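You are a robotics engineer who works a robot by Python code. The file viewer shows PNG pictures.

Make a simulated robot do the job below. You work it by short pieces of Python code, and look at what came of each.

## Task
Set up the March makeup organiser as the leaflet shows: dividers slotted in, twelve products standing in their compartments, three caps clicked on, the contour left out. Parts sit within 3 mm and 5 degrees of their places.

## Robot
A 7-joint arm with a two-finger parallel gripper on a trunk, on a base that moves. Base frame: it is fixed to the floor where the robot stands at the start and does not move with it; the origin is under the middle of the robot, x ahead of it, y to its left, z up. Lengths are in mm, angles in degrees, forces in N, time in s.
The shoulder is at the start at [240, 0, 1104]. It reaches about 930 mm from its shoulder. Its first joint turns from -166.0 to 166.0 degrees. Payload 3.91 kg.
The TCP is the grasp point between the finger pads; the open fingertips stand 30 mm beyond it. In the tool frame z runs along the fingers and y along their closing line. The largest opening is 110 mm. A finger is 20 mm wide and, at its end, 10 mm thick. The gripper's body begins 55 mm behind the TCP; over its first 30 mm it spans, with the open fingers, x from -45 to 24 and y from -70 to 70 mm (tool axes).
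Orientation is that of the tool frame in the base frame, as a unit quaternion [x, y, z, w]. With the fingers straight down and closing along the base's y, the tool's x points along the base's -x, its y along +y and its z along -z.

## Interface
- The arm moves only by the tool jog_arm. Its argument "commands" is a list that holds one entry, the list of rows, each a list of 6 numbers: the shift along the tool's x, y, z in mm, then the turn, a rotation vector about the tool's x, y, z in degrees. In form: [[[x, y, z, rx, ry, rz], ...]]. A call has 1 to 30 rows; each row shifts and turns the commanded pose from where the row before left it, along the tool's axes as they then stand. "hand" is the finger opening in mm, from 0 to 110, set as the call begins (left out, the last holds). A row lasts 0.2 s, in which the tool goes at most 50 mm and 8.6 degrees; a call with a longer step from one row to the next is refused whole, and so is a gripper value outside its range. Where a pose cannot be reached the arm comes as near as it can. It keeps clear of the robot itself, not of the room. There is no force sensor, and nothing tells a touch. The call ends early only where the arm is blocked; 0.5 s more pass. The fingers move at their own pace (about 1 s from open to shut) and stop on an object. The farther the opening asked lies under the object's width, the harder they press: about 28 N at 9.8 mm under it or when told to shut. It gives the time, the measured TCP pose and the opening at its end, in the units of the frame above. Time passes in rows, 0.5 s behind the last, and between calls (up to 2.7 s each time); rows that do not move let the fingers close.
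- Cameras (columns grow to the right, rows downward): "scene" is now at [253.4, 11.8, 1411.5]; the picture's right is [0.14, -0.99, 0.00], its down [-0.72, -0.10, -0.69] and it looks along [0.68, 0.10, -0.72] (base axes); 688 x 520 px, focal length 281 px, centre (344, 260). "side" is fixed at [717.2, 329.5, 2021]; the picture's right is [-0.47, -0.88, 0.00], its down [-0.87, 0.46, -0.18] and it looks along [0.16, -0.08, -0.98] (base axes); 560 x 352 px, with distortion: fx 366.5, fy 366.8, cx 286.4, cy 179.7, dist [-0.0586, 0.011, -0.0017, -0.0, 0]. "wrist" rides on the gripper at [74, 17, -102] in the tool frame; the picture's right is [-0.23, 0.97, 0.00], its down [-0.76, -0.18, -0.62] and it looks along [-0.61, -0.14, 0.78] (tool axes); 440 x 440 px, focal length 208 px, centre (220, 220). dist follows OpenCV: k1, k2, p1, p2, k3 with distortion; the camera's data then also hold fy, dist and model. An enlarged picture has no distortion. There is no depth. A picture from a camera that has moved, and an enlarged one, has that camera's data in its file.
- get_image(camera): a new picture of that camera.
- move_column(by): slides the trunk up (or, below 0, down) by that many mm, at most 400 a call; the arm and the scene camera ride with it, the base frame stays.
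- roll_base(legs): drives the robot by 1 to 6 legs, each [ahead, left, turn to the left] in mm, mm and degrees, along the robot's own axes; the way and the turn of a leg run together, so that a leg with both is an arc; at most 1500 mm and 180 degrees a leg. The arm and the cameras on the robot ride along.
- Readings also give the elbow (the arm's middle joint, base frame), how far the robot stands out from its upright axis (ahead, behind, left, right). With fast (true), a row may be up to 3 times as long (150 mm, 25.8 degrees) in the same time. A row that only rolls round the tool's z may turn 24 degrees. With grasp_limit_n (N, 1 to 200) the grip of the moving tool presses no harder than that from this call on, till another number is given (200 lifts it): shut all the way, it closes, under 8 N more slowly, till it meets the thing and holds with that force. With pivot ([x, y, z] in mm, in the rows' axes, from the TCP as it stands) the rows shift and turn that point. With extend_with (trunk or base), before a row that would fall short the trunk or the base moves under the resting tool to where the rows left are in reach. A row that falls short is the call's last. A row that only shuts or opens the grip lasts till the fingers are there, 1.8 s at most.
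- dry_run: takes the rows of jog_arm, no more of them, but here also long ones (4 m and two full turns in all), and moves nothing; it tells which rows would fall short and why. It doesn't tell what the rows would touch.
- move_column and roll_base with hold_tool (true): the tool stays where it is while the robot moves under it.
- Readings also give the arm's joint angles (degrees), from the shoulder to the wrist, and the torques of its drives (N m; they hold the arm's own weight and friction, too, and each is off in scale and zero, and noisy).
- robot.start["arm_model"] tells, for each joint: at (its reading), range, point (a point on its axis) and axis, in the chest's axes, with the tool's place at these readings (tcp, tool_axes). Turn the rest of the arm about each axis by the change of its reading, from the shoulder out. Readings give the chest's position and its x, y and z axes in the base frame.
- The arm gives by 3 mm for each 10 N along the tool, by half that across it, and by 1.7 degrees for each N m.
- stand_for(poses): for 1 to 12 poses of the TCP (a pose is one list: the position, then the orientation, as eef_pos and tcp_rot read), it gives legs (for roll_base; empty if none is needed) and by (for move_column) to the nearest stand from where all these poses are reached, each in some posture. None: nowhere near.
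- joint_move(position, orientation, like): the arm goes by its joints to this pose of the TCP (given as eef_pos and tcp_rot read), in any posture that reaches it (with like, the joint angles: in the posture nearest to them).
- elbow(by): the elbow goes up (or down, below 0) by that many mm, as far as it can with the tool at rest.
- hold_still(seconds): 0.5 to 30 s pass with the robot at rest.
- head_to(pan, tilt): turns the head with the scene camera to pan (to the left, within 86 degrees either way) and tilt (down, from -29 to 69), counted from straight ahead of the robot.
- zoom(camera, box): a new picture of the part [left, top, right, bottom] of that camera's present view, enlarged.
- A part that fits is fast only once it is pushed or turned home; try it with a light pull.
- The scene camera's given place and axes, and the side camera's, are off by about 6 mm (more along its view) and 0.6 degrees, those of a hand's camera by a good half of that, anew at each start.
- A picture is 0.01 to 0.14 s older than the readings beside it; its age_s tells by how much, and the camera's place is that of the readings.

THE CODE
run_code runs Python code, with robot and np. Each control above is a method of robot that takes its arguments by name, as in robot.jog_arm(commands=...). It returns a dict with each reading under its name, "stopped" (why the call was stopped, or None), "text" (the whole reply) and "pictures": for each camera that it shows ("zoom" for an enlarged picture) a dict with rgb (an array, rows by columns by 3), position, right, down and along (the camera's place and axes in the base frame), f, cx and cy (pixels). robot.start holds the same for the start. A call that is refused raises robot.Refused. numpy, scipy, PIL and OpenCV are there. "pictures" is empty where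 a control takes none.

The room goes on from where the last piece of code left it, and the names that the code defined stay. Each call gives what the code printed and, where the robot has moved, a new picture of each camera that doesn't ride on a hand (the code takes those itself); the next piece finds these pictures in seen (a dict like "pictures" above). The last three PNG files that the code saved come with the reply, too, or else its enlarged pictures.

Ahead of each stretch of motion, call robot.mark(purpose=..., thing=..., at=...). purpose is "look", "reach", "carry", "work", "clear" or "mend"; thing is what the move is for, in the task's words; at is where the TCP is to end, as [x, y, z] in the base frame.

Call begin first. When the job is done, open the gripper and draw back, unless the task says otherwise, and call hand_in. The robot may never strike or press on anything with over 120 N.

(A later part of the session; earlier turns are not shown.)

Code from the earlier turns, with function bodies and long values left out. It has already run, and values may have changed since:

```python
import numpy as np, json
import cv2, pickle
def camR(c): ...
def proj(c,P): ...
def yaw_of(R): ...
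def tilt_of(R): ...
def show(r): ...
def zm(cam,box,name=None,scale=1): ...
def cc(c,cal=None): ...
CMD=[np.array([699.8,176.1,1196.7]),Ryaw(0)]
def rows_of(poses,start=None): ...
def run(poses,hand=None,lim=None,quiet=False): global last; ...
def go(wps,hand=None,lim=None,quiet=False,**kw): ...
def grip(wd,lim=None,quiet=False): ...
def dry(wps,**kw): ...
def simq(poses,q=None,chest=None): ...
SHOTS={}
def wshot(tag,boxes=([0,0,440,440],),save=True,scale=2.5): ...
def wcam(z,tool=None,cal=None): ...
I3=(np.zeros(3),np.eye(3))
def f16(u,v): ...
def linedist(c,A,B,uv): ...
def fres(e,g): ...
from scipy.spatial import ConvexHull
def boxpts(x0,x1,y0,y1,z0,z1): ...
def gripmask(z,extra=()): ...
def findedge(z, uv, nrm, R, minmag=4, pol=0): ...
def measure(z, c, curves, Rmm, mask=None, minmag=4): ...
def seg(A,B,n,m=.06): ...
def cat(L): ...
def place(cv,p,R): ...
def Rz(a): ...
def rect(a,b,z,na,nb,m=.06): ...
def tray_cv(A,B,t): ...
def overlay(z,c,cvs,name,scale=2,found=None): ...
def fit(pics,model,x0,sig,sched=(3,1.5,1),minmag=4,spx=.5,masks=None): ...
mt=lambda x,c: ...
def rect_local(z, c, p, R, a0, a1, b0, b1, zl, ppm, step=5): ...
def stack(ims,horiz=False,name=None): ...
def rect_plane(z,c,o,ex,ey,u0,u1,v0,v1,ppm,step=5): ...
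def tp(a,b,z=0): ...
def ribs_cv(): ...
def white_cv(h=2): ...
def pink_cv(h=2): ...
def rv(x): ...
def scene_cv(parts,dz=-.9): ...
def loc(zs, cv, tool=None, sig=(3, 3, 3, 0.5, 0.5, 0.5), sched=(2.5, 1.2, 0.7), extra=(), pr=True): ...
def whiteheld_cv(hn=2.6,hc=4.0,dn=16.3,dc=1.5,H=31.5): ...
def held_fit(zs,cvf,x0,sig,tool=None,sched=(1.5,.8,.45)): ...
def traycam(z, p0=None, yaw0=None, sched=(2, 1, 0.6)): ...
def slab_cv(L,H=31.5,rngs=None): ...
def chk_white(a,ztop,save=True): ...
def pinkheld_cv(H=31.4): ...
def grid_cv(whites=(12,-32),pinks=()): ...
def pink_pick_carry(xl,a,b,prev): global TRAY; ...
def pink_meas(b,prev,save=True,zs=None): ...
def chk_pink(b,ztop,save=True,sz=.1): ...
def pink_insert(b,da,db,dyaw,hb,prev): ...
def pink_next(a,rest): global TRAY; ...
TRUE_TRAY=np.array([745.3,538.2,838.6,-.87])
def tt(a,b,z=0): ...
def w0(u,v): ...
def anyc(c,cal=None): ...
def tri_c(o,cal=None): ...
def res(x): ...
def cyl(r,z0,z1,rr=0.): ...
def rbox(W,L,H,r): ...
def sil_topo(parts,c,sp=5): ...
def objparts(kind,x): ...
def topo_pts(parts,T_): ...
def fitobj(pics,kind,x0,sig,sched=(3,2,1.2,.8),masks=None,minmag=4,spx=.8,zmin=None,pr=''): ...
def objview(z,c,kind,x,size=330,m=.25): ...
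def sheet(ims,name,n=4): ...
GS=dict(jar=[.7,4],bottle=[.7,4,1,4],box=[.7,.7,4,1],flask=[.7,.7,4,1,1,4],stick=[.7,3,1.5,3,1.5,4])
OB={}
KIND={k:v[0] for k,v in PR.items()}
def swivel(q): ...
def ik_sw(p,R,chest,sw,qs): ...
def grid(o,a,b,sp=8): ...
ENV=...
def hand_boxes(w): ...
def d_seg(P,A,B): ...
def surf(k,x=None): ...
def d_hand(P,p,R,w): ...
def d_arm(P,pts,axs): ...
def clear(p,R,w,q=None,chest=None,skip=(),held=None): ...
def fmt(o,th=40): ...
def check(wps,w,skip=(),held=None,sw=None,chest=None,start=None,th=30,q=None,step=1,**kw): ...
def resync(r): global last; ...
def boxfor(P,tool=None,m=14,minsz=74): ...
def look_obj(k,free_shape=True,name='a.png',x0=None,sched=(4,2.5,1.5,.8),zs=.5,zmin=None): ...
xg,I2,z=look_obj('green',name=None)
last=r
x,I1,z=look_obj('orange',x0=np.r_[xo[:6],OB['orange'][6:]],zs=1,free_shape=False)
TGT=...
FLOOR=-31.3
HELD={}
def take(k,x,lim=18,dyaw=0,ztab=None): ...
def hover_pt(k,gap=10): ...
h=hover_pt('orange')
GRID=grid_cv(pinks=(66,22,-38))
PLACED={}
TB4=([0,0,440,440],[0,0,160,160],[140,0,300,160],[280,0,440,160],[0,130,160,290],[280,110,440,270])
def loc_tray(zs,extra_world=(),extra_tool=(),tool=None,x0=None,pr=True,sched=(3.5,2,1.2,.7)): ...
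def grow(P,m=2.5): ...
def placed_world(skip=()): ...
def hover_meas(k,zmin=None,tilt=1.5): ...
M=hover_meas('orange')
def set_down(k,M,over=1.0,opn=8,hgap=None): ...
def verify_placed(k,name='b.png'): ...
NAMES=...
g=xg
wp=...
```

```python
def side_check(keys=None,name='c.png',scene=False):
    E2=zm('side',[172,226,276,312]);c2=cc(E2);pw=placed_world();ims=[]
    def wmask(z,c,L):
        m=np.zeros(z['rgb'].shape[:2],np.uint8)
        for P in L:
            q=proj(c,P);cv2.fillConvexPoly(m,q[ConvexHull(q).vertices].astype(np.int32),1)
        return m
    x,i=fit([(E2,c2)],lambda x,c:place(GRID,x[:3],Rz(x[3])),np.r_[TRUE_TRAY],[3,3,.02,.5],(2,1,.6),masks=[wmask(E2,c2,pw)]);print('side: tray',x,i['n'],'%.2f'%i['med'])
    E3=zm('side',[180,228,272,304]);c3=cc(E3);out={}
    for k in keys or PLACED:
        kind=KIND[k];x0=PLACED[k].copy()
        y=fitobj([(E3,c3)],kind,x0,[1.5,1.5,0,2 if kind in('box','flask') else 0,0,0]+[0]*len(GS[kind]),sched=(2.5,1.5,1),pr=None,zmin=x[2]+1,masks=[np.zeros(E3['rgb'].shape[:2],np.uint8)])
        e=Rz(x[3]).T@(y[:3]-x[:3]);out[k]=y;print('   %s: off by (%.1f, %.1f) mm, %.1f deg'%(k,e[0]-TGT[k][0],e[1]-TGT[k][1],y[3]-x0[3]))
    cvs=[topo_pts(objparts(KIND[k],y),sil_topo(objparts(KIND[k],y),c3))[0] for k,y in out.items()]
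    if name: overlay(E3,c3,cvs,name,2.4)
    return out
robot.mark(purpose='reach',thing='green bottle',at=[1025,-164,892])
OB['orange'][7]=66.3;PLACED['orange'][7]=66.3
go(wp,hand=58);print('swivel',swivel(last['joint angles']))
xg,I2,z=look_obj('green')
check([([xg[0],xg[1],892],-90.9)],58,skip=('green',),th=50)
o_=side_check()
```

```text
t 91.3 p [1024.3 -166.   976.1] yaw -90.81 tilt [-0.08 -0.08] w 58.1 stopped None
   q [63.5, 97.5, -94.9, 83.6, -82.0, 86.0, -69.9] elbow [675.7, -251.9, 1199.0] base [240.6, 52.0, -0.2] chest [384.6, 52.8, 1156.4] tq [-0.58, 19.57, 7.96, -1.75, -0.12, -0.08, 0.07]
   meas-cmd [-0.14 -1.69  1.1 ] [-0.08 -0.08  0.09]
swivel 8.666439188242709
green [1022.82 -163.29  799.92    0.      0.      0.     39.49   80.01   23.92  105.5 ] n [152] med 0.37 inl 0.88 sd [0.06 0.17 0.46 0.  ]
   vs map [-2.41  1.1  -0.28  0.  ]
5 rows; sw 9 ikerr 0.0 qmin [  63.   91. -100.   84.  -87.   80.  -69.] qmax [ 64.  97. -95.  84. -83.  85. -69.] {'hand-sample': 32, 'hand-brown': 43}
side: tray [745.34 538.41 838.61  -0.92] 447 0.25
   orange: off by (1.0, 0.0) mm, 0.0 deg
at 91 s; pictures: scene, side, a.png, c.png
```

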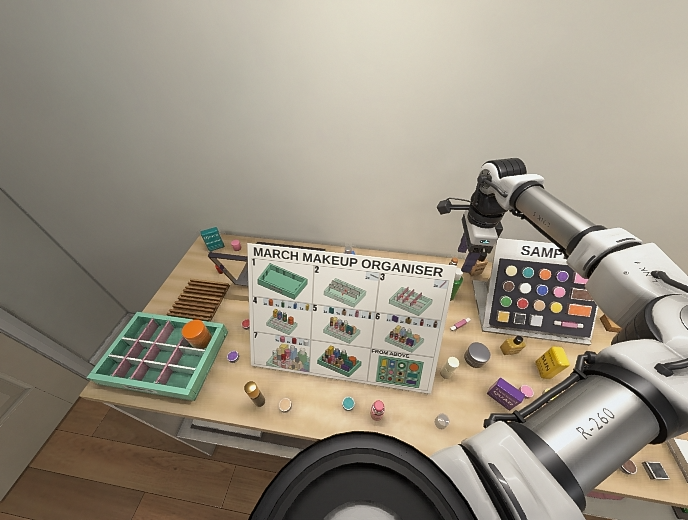

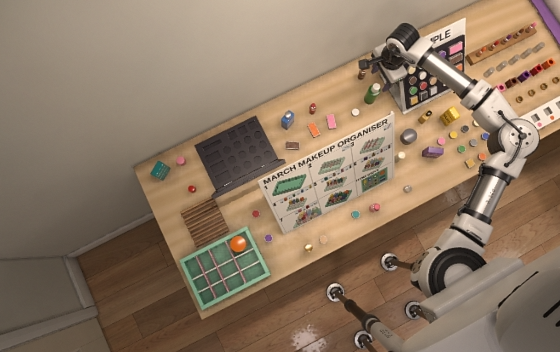

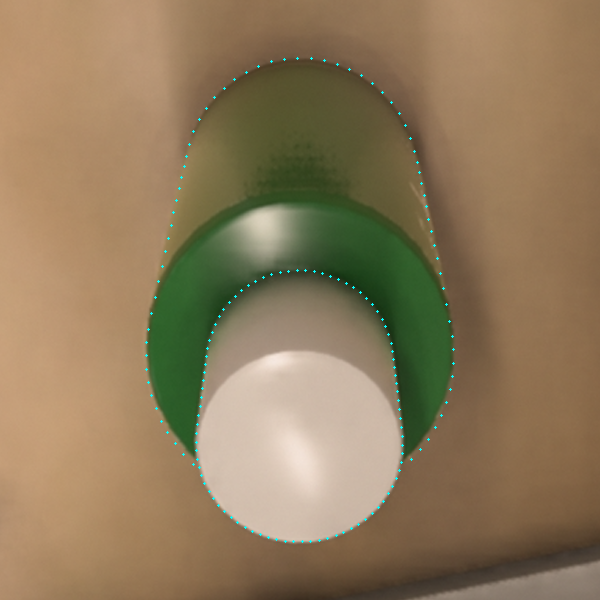

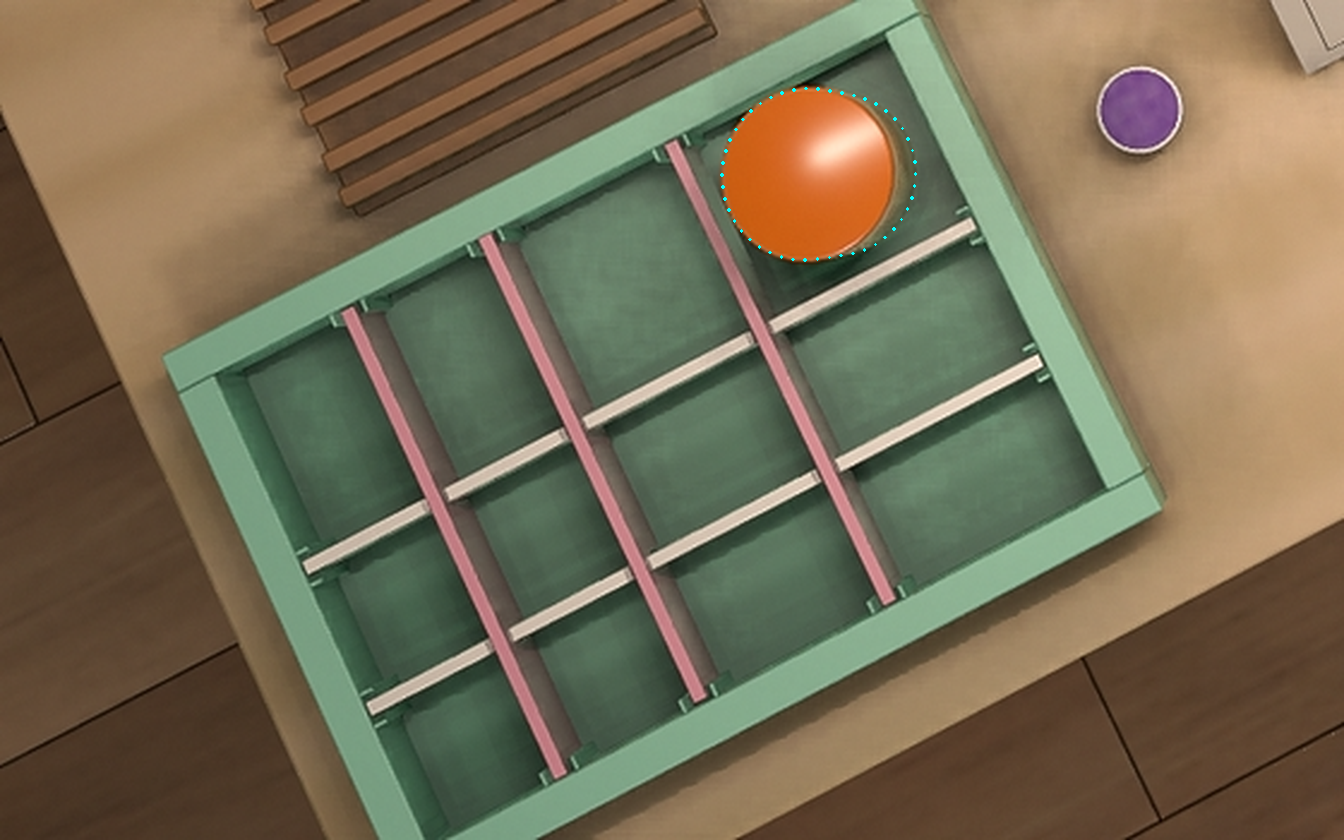

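```python
OB['green'][6:]=[39.5,79.5,23.9,105.5]
go([([xg[0]+.5,xg[1]-.5,889],-90.9)],quiet=True)
x,I1,z=look_obj('green',x0=np.r_[xg[:6],OB['green'][6:]],zs=1,free_shape=False,name='b.png');print('obj-tool',x[:3]-CMD[0])
assert np.linalg.norm(x[:2]-CMD[0][:2])<4
take('green',x)
h=hover_pt('green')
wp=[(CMD[0]+[0,0,140],-90.9,60),([990,350,1122],-90.9,90),([870,480,1108],-90.9,60),(h+[0,0,70],-90.9,40),(h,-90.9)]
w_=check(wp,40,held=HELD['cloud'],th=50)
if min(v for k,v in w_.items() if 'tray' not in k and 'in_' not in k)>22:
    robot.mark(purpose='carry',thing='green bottle',at=[float(v) for v in tt(44,-8,FLOOR+HELD['drop']).round()])
    go(wp);print('swivel',swivel(last['joint angles']))
    M=hover_meas('green')
```

```text
green [1023.24 -164.72  801.08    0.      0.      0.     39.5    79.5    23.9   105.5 ] n [139] med 0.33 inl 0.80 sd [0.05 0.13 0.21 0.  ]
   vs map [-1.99 -0.34  0.88  0.  ]
obj-tool [ -0.08  -0.93 -87.92]
grip width 39.2
25 rows; sw 9 ikerr 0.0 qmin [ -14.   92. -100.   80.  -87.   80.  -69.] qmax [ 64. 108. -85.  95. -73.  97.  12.] {'held-tray': 13, 'held-in_orange': 22, 'hand-sample': 31, 'held-lid': 46, 'hand-leaflet': 48}
t 99.7 p [790.5 529.6 941.7] yaw -90.81 tilt [-0.08  0.08] w 38.9 stopped None
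   q [-14.9, 101.0, -103.1, 88.2, -78.4, 77.5, 11.1] elbow [819.4, 177.2, 1217.3] base [240.6, 52.0, -0.2] chest [384.6, 52.8, 1156.4] tq [-0.38, 19.57, 8.59, -2.09, -0.06, -0.14, -0.04]
   meas-cmd [1.33 0.07 3.6 ] [-0.08  0.08  0.09]
swivel 17.0379686552132
held [788.82 529.66 850.19   0.     0.04   0.2   39.5   79.5   23.9  105.5 ] n [100] med 0.39 inl 0.85 sd [0.16 0.14 0.24 0.  ]
tray seen [744.32 537.08 835.04  -0.31  -0.01  -0.95] n 545 med 0.28 inl 0.96 sd [0.04 0.02 0.09 0.04 0.05 0.02]
bottom in tray [44.61 -6.76 15.11] mid [44.76 -7.   55.38] target (44, -8) yaw err 0.00 tool z in tray 103.06 width 38.9
at 100 s; pictures: scene, side, b.png, a.png
```

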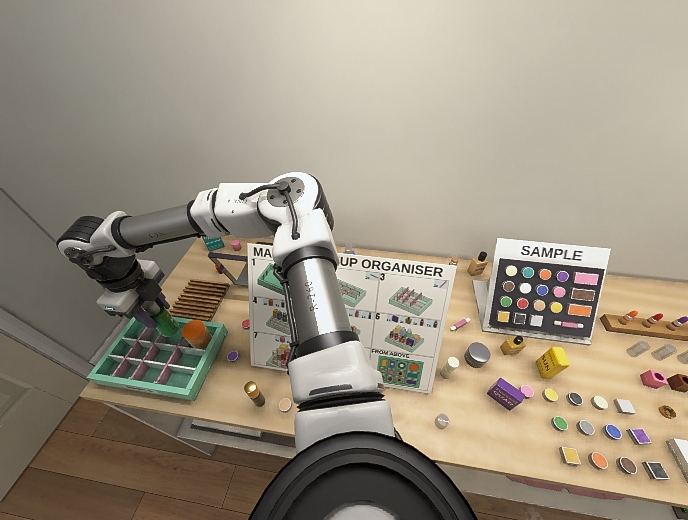

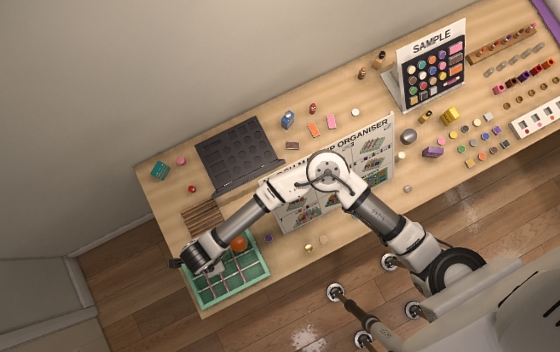

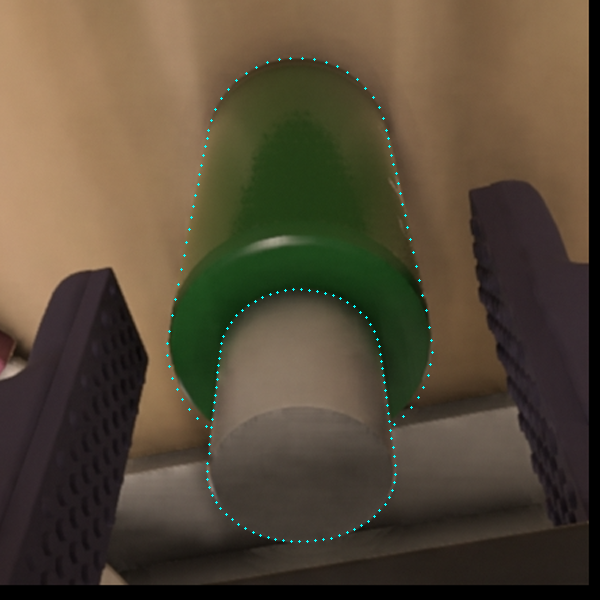

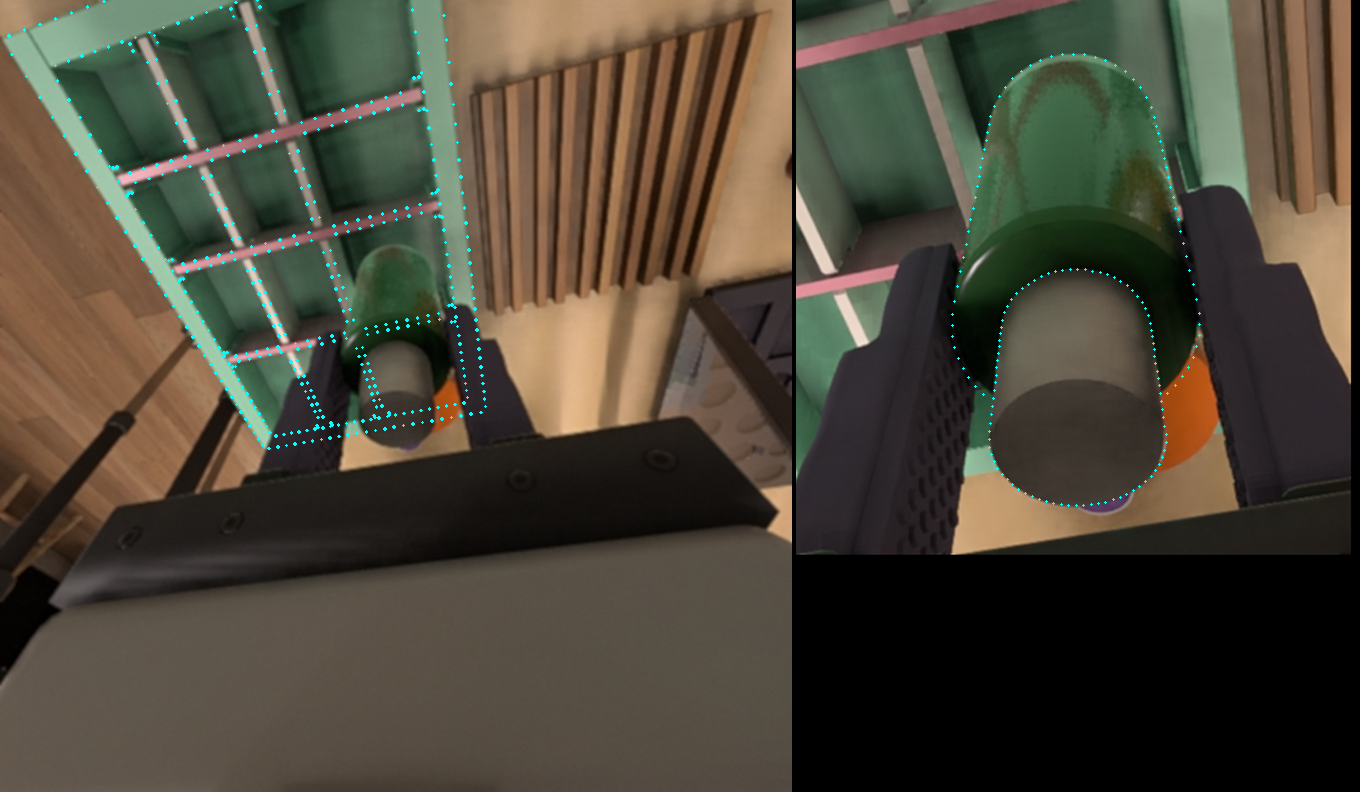

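```python
def verify_placed(k,name='b.png'):
    x0=PLACED[k].copy();kind=KIND[k]
    zs=wshot('ver_%s_%d'%(k,len(SHOTS)),list(TB4)+[boxfor(np.vstack(objparts(kind,x0)))],save=False);z=zs[-1];c=wcam(z,CMD)
    xt,Rt=loc_tray(zs[:-1],placed_world(),pr=False,x0=M['xt'])
    x0[:3]=xt[:3]+Rt@[TGT[k][0],TGT[k][1],FLOOR];x0[3]=xt[5]+TGT[k][2];x0[4:6]=xt[3:5]
    x=fitobj([(z,c)],kind,x0,[1.5,1.5,1,2 if kind in('box','flask') else 0,0,0]+[0]*len(GS[kind]),sched=(2.5,1.5,1,.7),pr=None,zmin=xt[2]-15)
    print('   stands at',Rt.T@(x[:3]-xt[:3]),'target',TGT[k][:2],'yaw err %.2f'%(x[3]-xt[5]-TGT[k][2]))
    if name: objview(z,c,kind,x,560,.2).save(name)
def soft_sync(M):
    d=TRUE_TRAY[:3]-M['xt'][:3];CMD[0]=CMD[0]+.7*d;print('sync',.7*d)
set_down('green',M);soft_sync(M)
b=OB['blue']
wp=[(CMD[0]+[0,0,90],-90.9,40),([890,450,1075],-70,70),([1010,320,1075],-25,70),([b[0],b[1]+15,1020],b[3],40),([b[0],b[1],965],b[3])]
w_=check(wp,60,th=50);w_=check(wp,60,th=50,sw=5)
if min(v for k,v in w_.items() if 'tray' not in k and 'in_' not in k)>18:
    robot.mark(purpose='reach',thing='blue bottle',at=[1080,133,883])
    go(wp,hand=60);print('swivel',swivel(last['joint angles']))
    xb,I2,z=look_obj('blue')
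    check([([xb[0],xb[1],883],xb[3])],60,skip=('blue',),th=50)
```

```text
lowered by 46.6, held back by 1.7 tq [-0.61, 15.98, 5.6, -1.72, 0.04, -0.22, -0.07]
   stands at [ 42.95  -9.6  -30.32] target (44, -8) yaw err 0.00
sync [0.68 0.79 2.49]
22 rows; sw 17 ikerr 0.0 qmin [ -15.   98. -106.   78.  -81.   75. -159.] qmax [ 31. 110. -94.  88. -69.  88.  12.] {'hand-in_green': 10, 'hand-leaflet': 30, 'hand-tray': 36, 'hand-in_orange': 39, 'hand-blue': 45, 'arm-wall': 49}
22 rows; sw 5 ikerr 0.0 qmin [ -14.   90.  -97.   78.  -90.   83. -158.] qmax [ 32. 102. -85.  88. -78.  96.  12.] {'hand-in_green': 10, 'hand-leaflet': 30, 'hand-tray': 36, 'arm-leaflet': 36, 'hand-in_orange': 39, 'hand-blue': 45, 'arm-wall': 49}
t 107.4 p [1078.4  134.   962.4] yaw 24.60 tilt [0.22 0.05] w 59.9 stopped None
   q [31.9, 93.2, -92.2, 79.6, -86.3, 88.2, -157.2] elbow [808.5, -108.5, 1173.3] base [240.6, 52.0, -0.2] chest [384.6, 52.8, 1156.4] tq [-0.6, 20.25, 8.07, -1.21, 0.0, -0.02, 0.05]
   meas-cmd [-1.78  0.48 -2.6 ] [ 0.22  0.05 -0.11]
swivel 3.7633763678961163
blue [1083.29  133.26  800.3    24.59    0.      0.     25.77   44.13   72.2     3.7    20.17   95.47] n [155] med 0.38 inl 0.85 sd [0.16 0.05 0.45 0.29]
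   vs map [ 3.11 -0.26  0.3  -0.12]
5 rows; sw 4 ikerr 0.0 qmin [  31.   87.  -97.   77.  -91.   83. -158.] qmax [  32.   93.  -93.   79.  -87.   88. -158.] {'arm-leaflet': 0, 'arm-wall': 46, 'hand-red': 48}
at 107 s; pictures: scene, side, b.png, a.png
```

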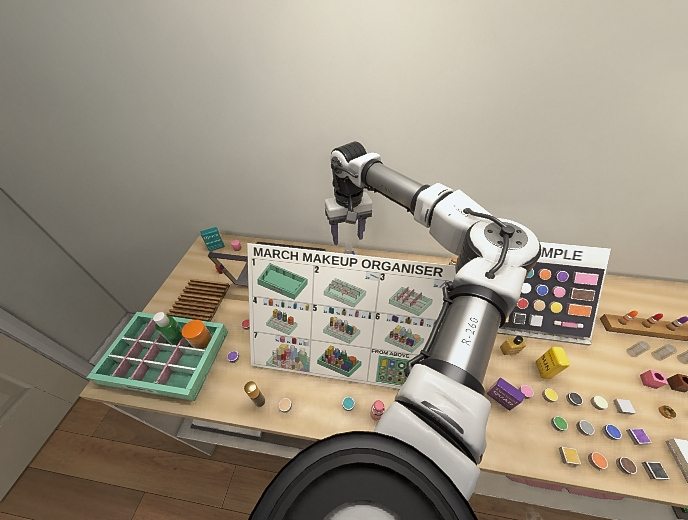

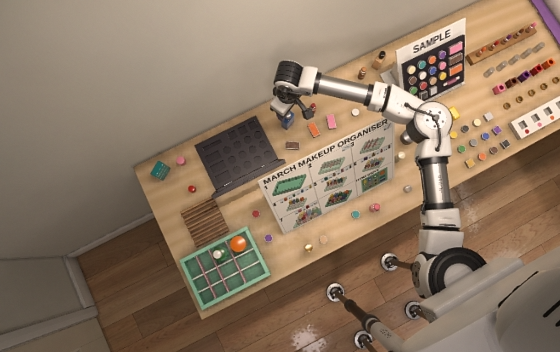

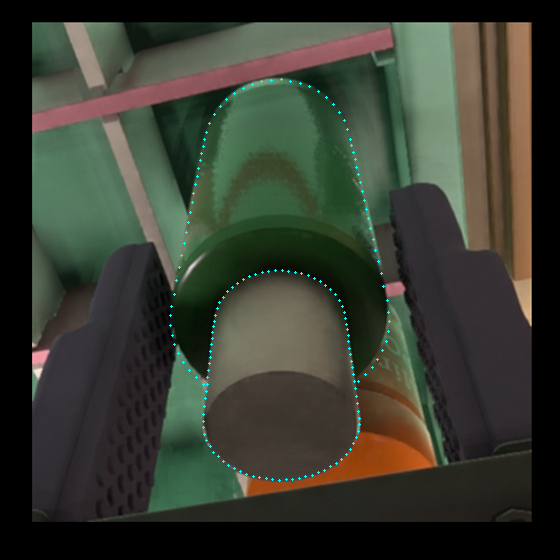

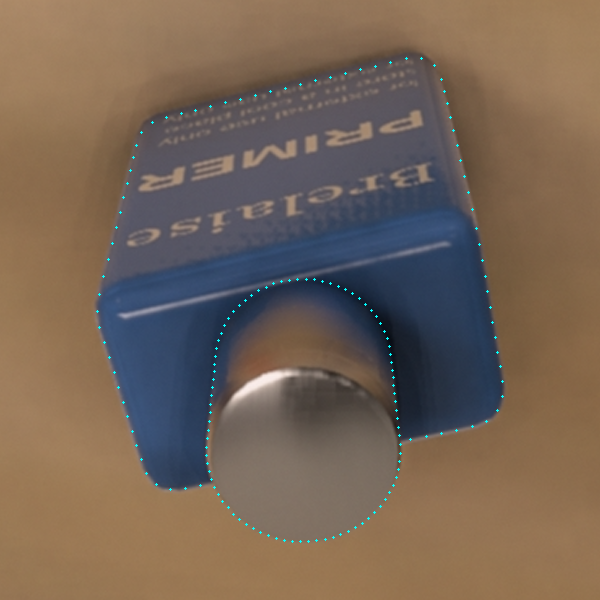

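```python
CMD[0]=CMD[0]-np.array([.68,.79,2.49])
o_=side_check()
r=robot.elbow(by=85);last=r;show(r);print('swivel',swivel(r['joint angles']))
OB['blue'][6:]=[25.9,44,72.2,3.7,20.1,95]
xb,I2,z=look_obj('blue',free_shape=False,zs=1.5)
wp=[([xb[0],xb[1],882],xb[3])]
w_=check(wp,60,skip=('blue',),th=50);assert min(w_.values())>25
go(wp);print('swivel',swivel(last['joint angles']))
x,I1,z=look_obj('blue',x0=xb,zs=1.5,free_shape=False);print('obj-tool',x[:3]-CMD[0])
```

```text
side: tray [745.34 538.4  838.61  -0.92] 443 0.26
   orange: off by (1.0, -0.0) mm, 0.0 deg
   green: off by (-0.9, -1.3) mm, 0.0 deg
t 108.4 p [1078.3  134.4  962.3] yaw 24.49 tilt [ 0.14 -0.09] w 59.9 stopped None
   q [28.3, 108.8, -112.6, 79.6, -66.2, 72.4, -160.9] elbow [804.2, -83.5, 1262.1] base [240.6, 52.0, -0.2] chest [385.5, 52.8, 1158.1] tq [-0.15, 19.56, 6.77, -3.51, 0.0, -0.11, 0.02]
swivel 29.093807246115645
blue [1082.19  132.25  798.99   24.27    0.      0.     25.9    44.     72.2     3.7    20.1    95.  ] n [155] med 0.52 inl 0.77 sd [0.13 0.04 0.29 0.36]
   vs map [ 2.02 -1.26 -1.01 -0.44]
5 rows; sw 29 ikerr 0.0 qmin [  26.  102. -117.   77.  -71.   67. -161.] qmax [  28.  108. -113.   79.  -67.   72. -160.] {'hand-red': 46, 'arm-wall': 47, 'arm-leaflet': 49}
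t 109.8 p [1081.8  132.1  882.5] yaw 24.49 tilt [ 0.25 -0.06] w 59.9 stopped None
   q [26.6, 101.7, -116.6, 77.4, -71.3, 67.3, -160.4] elbow [818.4, -79.0, 1216.2] base [240.6, 52.0, -0.2] chest [385.7, 52.6, 1158.1] tq [0.18, 21.11, 7.15, -3.01, 0.02, -0.08, 0.0]
   meas-cmd [-0.39 -0.15  0.5 ] [ 0.25 -0.06  0.21]
swivel 28.202119436752948
blue [1081.65  133.65  798.99   23.68    0.      0.     25.9    44.     72.2     3.7    20.1    95.  ] n [154] med 0.49 inl 0.83 sd [0.13 0.05 0.16 0.46]
   vs map [ 1.47  0.13 -1.01 -1.03]
obj-tool [ -0.54   1.39 -83.01]
at 110 s; pictures: scene, side, c.png, a.png
```

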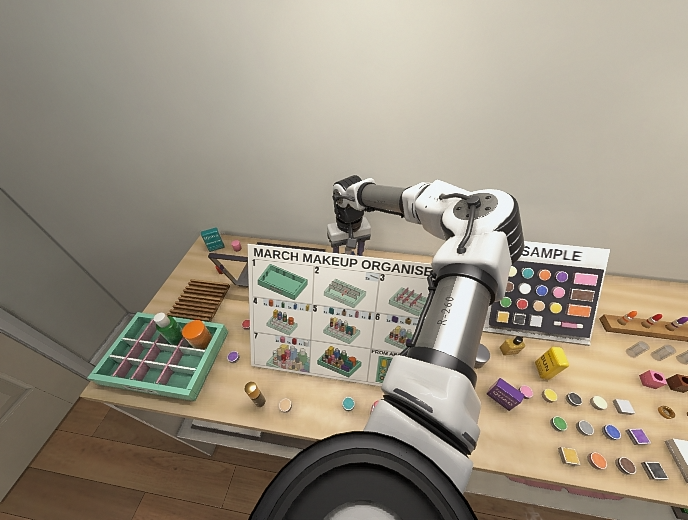

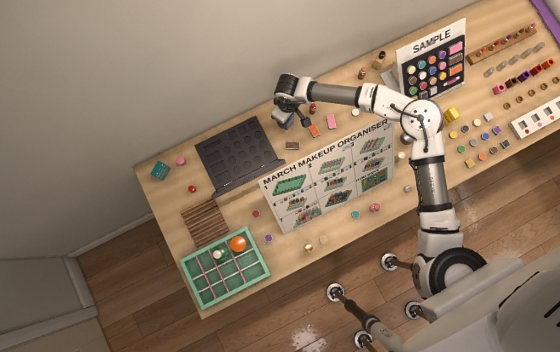

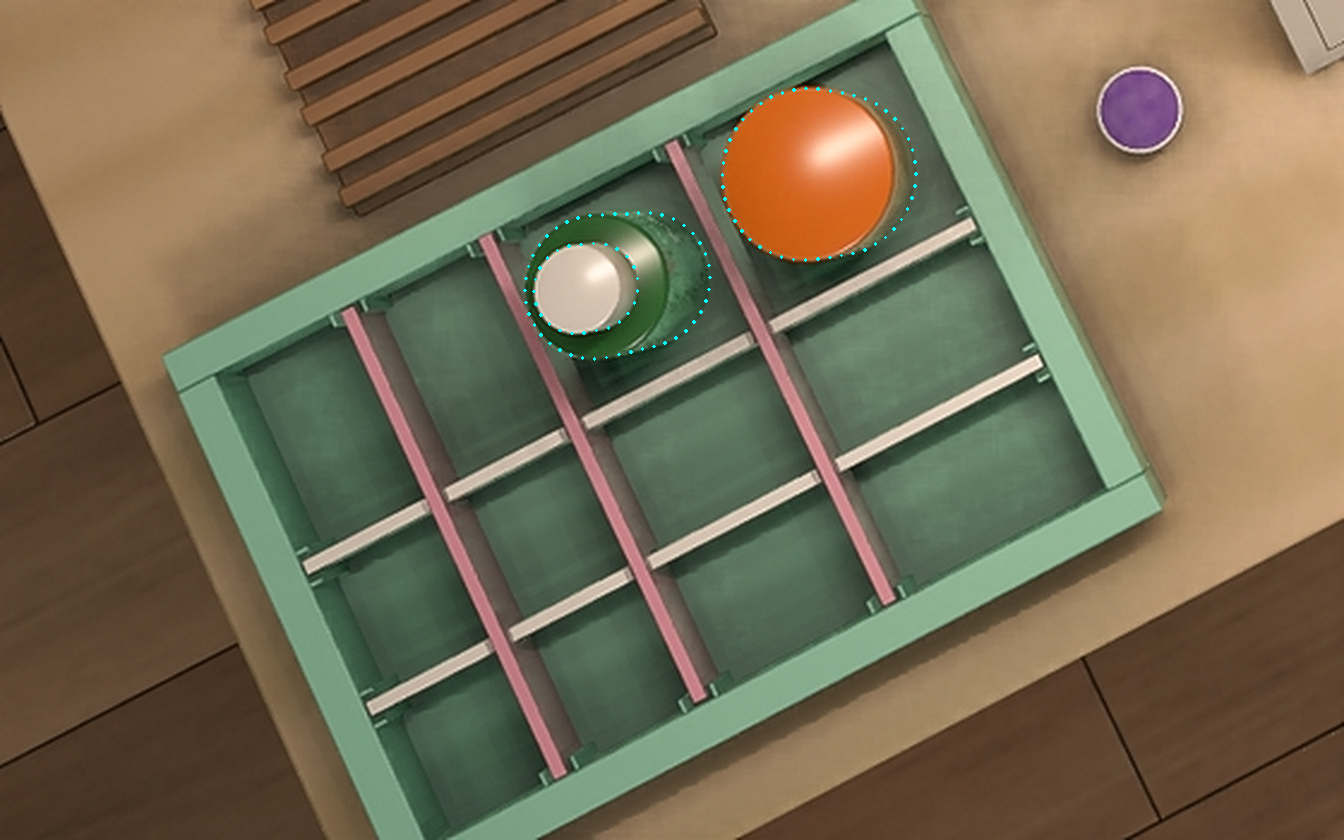

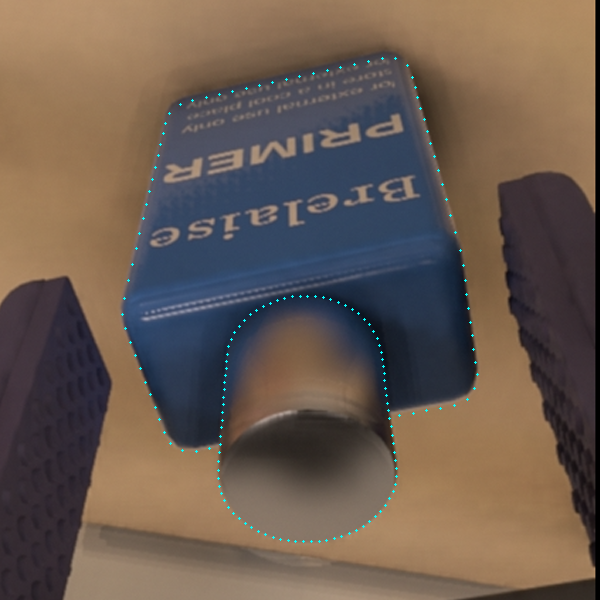

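```python
x0=x.copy();z=SHOTS[list(SHOTS)[-1]][0]
x=fitobj([(z,wcam(z,CMD))],'flask',x0,[2,2,.3,3,0,0,.3,.3,1.5,1,.3,1.5],sched=(2,1.2,.8),pr='blue');OB['blue'][6:]=x[6:];objview(z,wcam(z,CMD),'flask',x,560,.12).save('b.png')
take('blue',x);HELD['dyaw']=0
h=hover_pt('blue');y0=yaw_of(CMD[1])
wp=[(CMD[0]+[0,0,130],y0,60),([1000,350,1112],-35,90),([880,520,1100],-80,60),(h+[0,0,75],-90.9,40),(h,-90.9)]
w_=check(wp,44,held=HELD['cloud'],th=50);w_=check(wp,44,held=HELD['cloud'],th=50,sw=15)
if min(v for k,v in w_.items() if 'tray' not in k and 'in_' not in k)>15:
    robot.mark(purpose='carry',thing='blue bottle',at=[float(v) for v in tt(44,44,FLOOR+HELD['drop']).round()])
    go(wp);print('swivel',swivel(last['joint angles']))
    M=hover_meas('blue')
```

```text
blue [1081.76  133.66  799.03   24.21    0.      0.     25.77   44.3    70.89    3.53   20.2    94.76] n [157] med 0.35 inl 0.85 sd [0.19 0.06 0.29 0.34]
grip width 43.6
24 rows; sw 28 ikerr 0.0 qmin [ -26.  103. -116.   73.  -71.   68. -161.] qmax [  28.  119. -103.   80.  -59.   85.    6.] {'held-tray': 12, 'held-in_green': 19, 'hand-in_green': 31, 'held-lid': 43, 'arm-wall': 47}
24 rows; sw 15 ikerr 0.0 qmin [ -23.   95. -105.   73.  -82.   76. -158.] qmax [ 31. 111. -93.  80. -69.  93.   8.] {'held-tray': 12, 'held-in_green': 19, 'hand-in_green': 31, 'arm-leaflet': 32, 'held-lid': 43, 'arm-wall': 47}
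t 116.7 p [788.3 582.  930.2] yaw -90.65 tilt [0.24 0.08] w 43.3 stopped None
   q [-24.2, 100.9, -107.8, 76.4, -74.9, 75.5, 7.5] elbow [796.0, 228.2, 1219.0] base [240.6, 52.0, -0.2] chest [384.1, 53.7, 1159.0] tq [-0.2, 21.21, 7.5, -2.97, -0.11, -0.18, 0.08]
   meas-cmd [-1.66  0.47 -0.9 ] [0.24 0.08 0.25]
swivel 20.703548235428638
held [790.   581.84 848.41 -90.58   0.8   -0.36  25.77  44.3   70.89   3.53  20.2   94.76] n [89] med 0.50 inl 0.79 sd [0.16 0.15 0.31 0.51]
tray seen [746.26 536.86 837.62  -0.29   0.39  -1.2 ] n 418 med 0.22 inl 0.96 sd [0.04 0.02 0.13 0.07 0.06 0.02]
bottom in tray [42.71 45.84 11.32] mid [42.24 45.12 48.43] target (44, 44) yaw err 0.63 tool z in tray 93.48 width 43.3
at 117 s; pictures: scene, side, b.png, a.png
```

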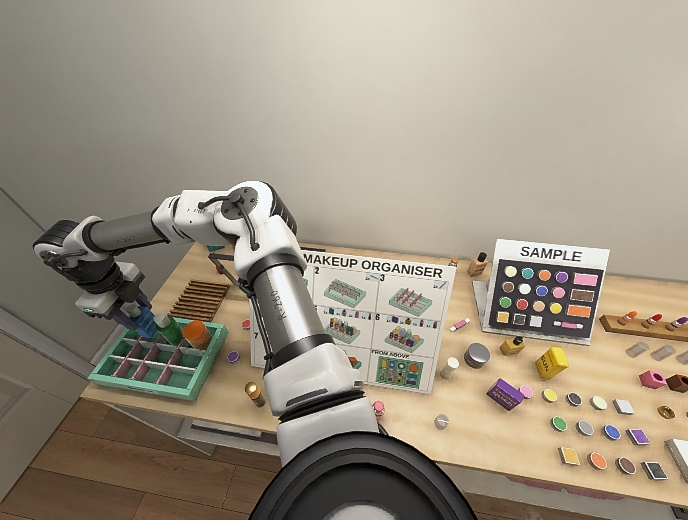

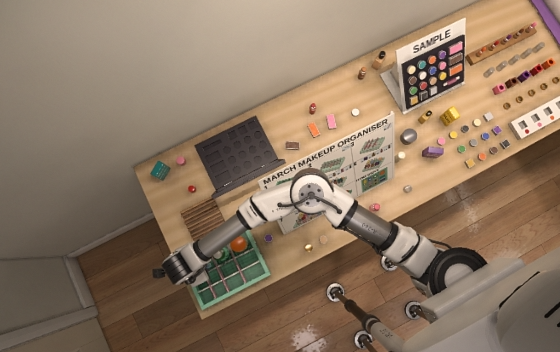

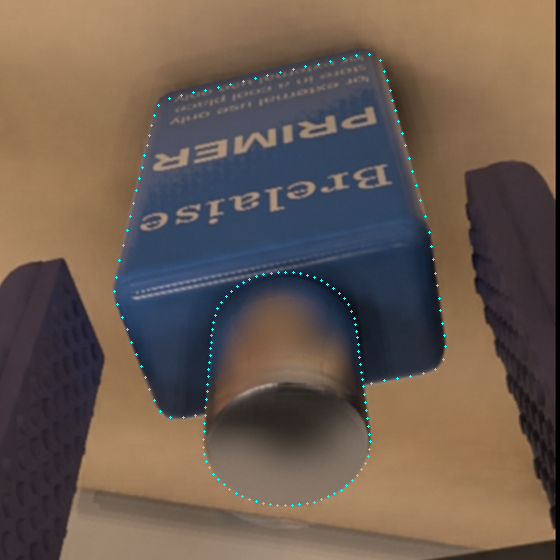

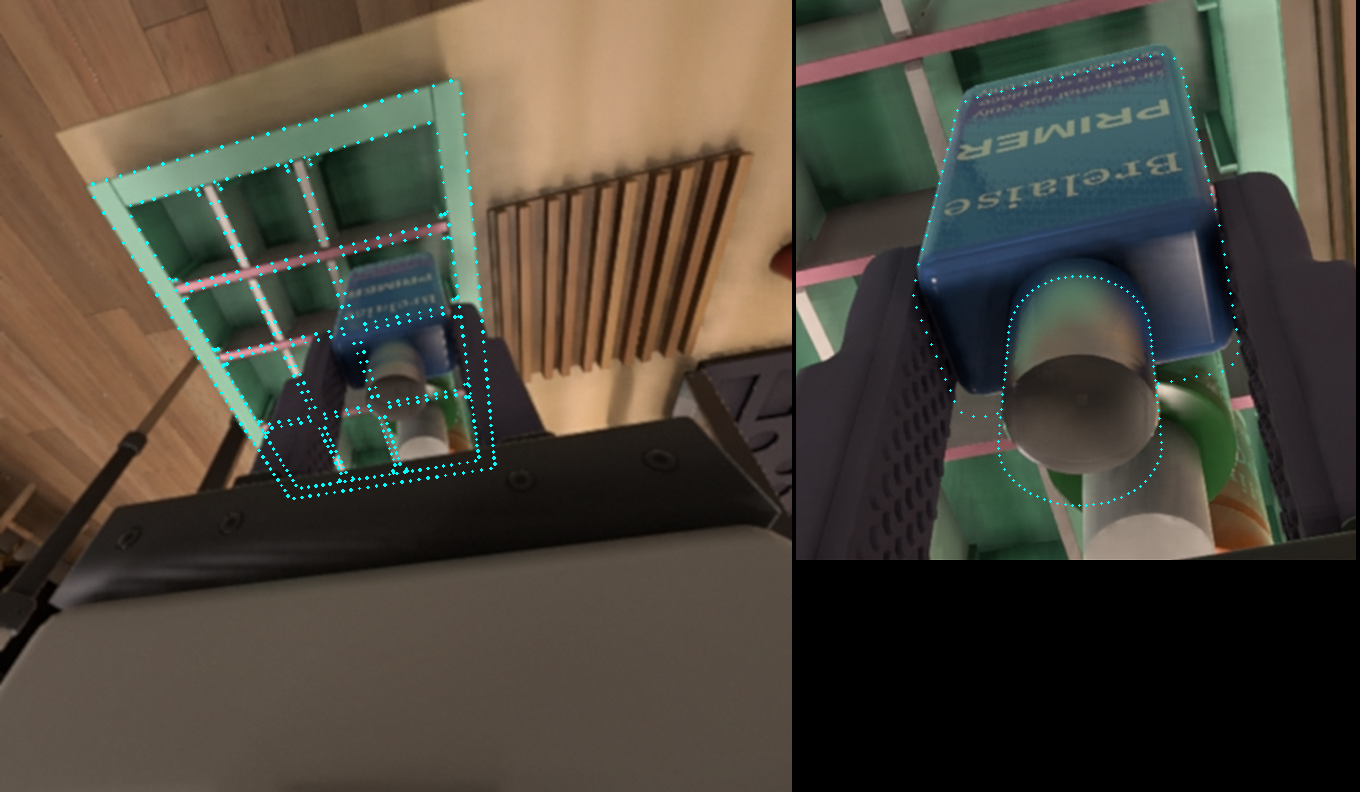

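```python
def multifit(z,c,kind,x0,sig,starts,sched=(2.5,1.5,1,.7),zmin=None):
    best=[];m=gripmask(z)
    for d in starts:
        x1=x0.copy();x1[:len(d)]+=d
        x=fitobj([(z,c)],kind,x1,sig,sched=sched,pr=None,zmin=zmin,masks=[m])
        parts=objparts(kind,x);cv=topo_pts(parts,sil_topo(parts,c))
        if zmin is not None: cv=cv+(cv[0][:,2]>zmin,)
        i,uv,n=measure(z,c,cv,.7,m);r=np.abs(((proj(c,cv[0][i])-uv)*n).sum(1));best.append((float(np.sum(np.exp(-.5*(r/.7)**2))),x))
    best.sort(key=lambda t:-t[0]);return best
zs=SHOTS[list(SHOTS)[-1]];z=zs[-1];c=wcam(z,CMD);x0=M['x'].copy();x0[4:6]=0
B=multifit(z,c,'flask',x0,[3,3,3,2,3,3]+[0]*6,[(0,dy,dz) for dy in(0,2,4) for dz in(0,-3,-6)])
for s,x in B: print('%.1f'%s,x[:3]-CMD[0],x[3:6])
objview(z,c,'flask',B[0][1],700,.12).save('a.png')
E1=zm('scene',[80,270,200,370],'b.png',1.8)
```

```text
79.6 [ -0.01   0.6  -88.56] [-90.74   0.83  -0.27]
79.3 [  0.02   0.62 -88.51] [-90.8    0.82  -0.29]
79.3 [  0.02   0.62 -88.52] [-90.81   0.83  -0.29]
78.3 [  0.     0.61 -88.55] [-90.74   0.84  -0.28]
78.1 [ -0.     0.6  -88.57] [-90.74   0.85  -0.28]
77.3 [ -0.     0.59 -88.63] [-90.74   0.88  -0.29]
74.2 [ -0.01   0.54 -88.82] [-90.77   0.99  -0.32]
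49.4 [  0.19   1.24 -87.72] [-90.49   3.69  -0.6 ]
46.0 [ -0.52   4.71 -87.81] [-91.05   3.01   0.19]
at 117 s; pictures: a.png, b.png
```

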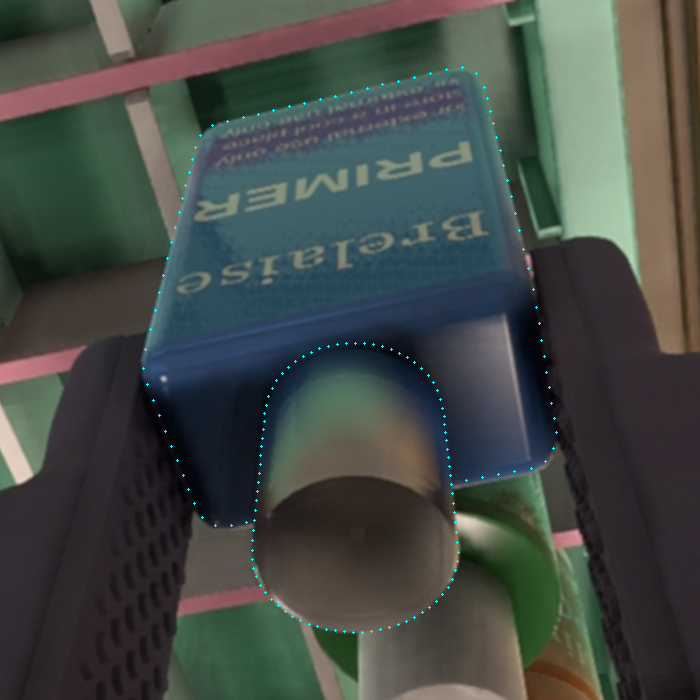

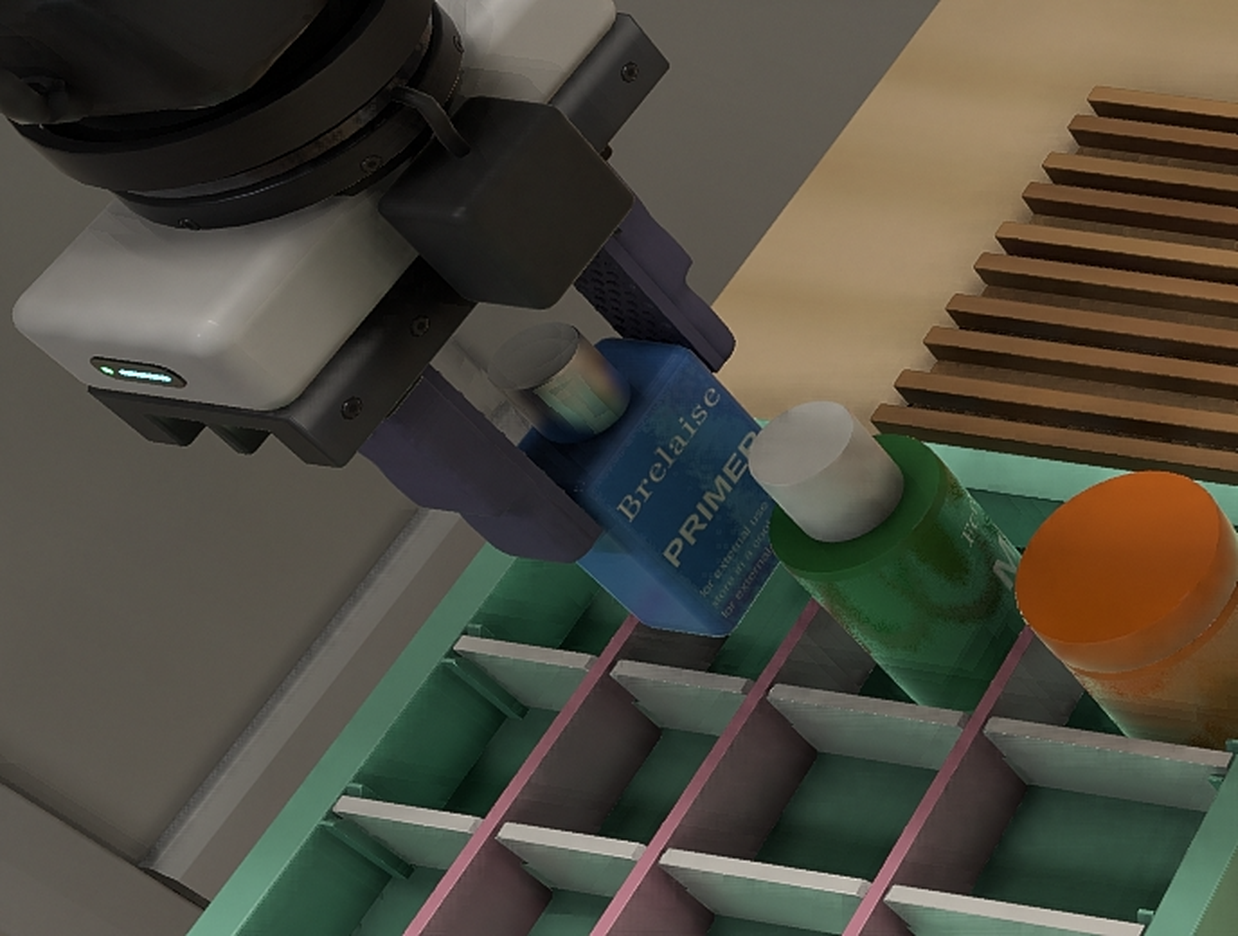

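```python
def hover_meas(k,low=False,tilt=1.5,xt0=None,save=True):
    kind=KIND[k];x0=OB[k].copy();x0[:3]=CMD[0]+CMD[1]@HELD['off'];x0[2]=CMD[0][2]+HELD['zvis'];x0[3]=yaw_of(CMD[1])+HELD['dyaw'];x0[4:6]=HELD.get('tilt',0)
    zs=wshot('hov_%s_%d'%(k,len(SHOTS)),list(TB4)+[boxfor(np.vstack(objparts(kind,x0)),m=18)],save=False);z=zs[-1];c=wcam(z,CMD)
    sig=[2,2,2,2 if kind in('box','flask') else 0,tilt,tilt]+[0]*len(GS[kind]);ex=CMD[1][:,0]
    B=multifit(z,c,kind,x0,sig,[(0,0,0),(0,0,-2.5),(0,0,-5),tuple(2*ex),tuple(-2*ex)] if not low else [(0,0,0),(0,0,-2)]);x=B[0][1]
    slip=x[2]-x0[2];print('held',x[:3]-CMD[0],x[3:6],'score %.0f slip %.1f'%(B[0][0],slip))
    HELD['zvis']+=slip;HELD['drop']-=slip;HELD['off']=CMD[1].T@(x[:3]-CMD[0]);HELD['tilt']=x[4:6].copy()
    xt,Rt=loc_tray(zs[:-1],placed_world(),[(grow(p)-CMD[0])@CMD[1] for p in objparts(kind,x)],x0=xt0)
    Ro=rv([x[4],x[5],0]);mid=x[:3]+Ro@[0,0,HELD['drop']*.25]
    b=Rt.T@(x[:3]-xt[:3]);mm=Rt.T@(mid-xt[:3]);dy=(x[3]-xt[5]-TGT[k][2]+90)%180-90 if kind in('box','flask') else 0
    print('bottom in tray',b,'mid',mm,'target',TGT[k][:2],'yaw err %.2f'%dy,'bottom by pick %.2f'%(CMD[0][2]-xt[2]-HELD['drop']),'width',last['gripper_width'])
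    if save: I=overlay(zs[0],wcam(zs[0],CMD),[place(GRID,xt[:3],Rt)],None,1.5);stack([I,objview(z,c,kind,x,560,.12)],True,'a.png' if not low else 'b.png')
    return dict(x=x,xt=xt,Rt=Rt,b=b,mid=mm,dy=dy,gap=(b[2]+CMD[0][2]-xt[2]-HELD['drop'])/2)
def set_down(k,M0,over=1.0,opn=8,lim=None):
    global M
    a,b=TGT[k][:2];d=Rz(M0['xt'][5])@[a-M0['mid'][0],b-M0['mid'][1],0];R=Rz(-M0['dy'])@CMD[1];gap=M0['gap'];p=CMD[0]+d
    go([(p+[0,0,-min(gap*.6,7)],R,4),(p+[0,0,-(gap-FLOOR-4)],R)],v=16,acc=9,dec=5,quiet=True,lim=lim,hand=0 if lim else None)
    M=hover_meas(k,low=True,xt0=M0['xt'])
    d=Rz(M['xt'][5])@[a-M['mid'][0],b-M['mid'][1],0];assert np.linalg.norm(d)<3.5 and abs(M['gap']-FLOOR-4)<3.5,'unexpected'
    d*=.7;p=CMD[0].copy();z0=last['eef_pos'][2]-CMD[0][2];h=M['gap']-FLOOR
    run([(p+d+[0,0,-h*.5],CMD[1].copy()),(p+d+[0,0,-h-over],CMD[1].copy())],quiet=True)
    print('held back by %.1f'%(last['eef_pos'][2]-CMD[0][2]-z0),'tq',last['joint torques'])
    robot.mark(purpose='clear',thing=NAMES[k],at=[float(v) for v in (CMD[0]+[0,0,60]).round()])
    grip(HELD['w']+opn,quiet=True)
    x=OB[k].copy();x[:3]=tt(a,b,FLOOR);x[3]=TRUE_TRAY[3]+TGT[k][2];x[4:6]=0;PLACED[k]=x;ENV['in_'+k]=surf(k,x)
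    verify_placed(k,'c.png')
M=hover_meas('blue')
set_down('blue',M,lim=200)
```

```text
held [  0.01   0.66 -88.45] [-90.79   0.8   -0.27] score 87 slip -5.5
tray seen [746.26 536.86 837.62  -0.29   0.39  -1.21] n 415 med 0.21 inl 0.96 sd [0.04 0.02 0.13 0.07 0.06 0.02]
bottom in tray [42.71 46.21  5.57] mid [42.46 45.79 27.56] target (44, 44) yaw err 0.41 bottom by pick 5.50 width 43.3
held [ -0.07   0.32 -88.24] [-91.24   0.48  -0.17] score 86 slip 0.2
tray seen [746.18 537.79 838.2   -0.39   0.16  -1.05] n 400 med 0.27 inl 0.93 sd [0.04 0.02 0.09 0.05 0.05 0.02]
bottom in tray [ 44.5   43.25 -27.76] mid [44.38 42.92 -5.82] target (44, 44) yaw err -0.19 bottom by pick -27.70 width 43.4
held back by 1.2 tq [0.02, 19.54, 6.84, -2.12, -0.05, -0.08, 0.0]
   stands at [ 44.53  43.46 -30.34] target (44, 44) yaw err -1.23
at 119 s; pictures: scene, side, a.png, b.png, c.png
```

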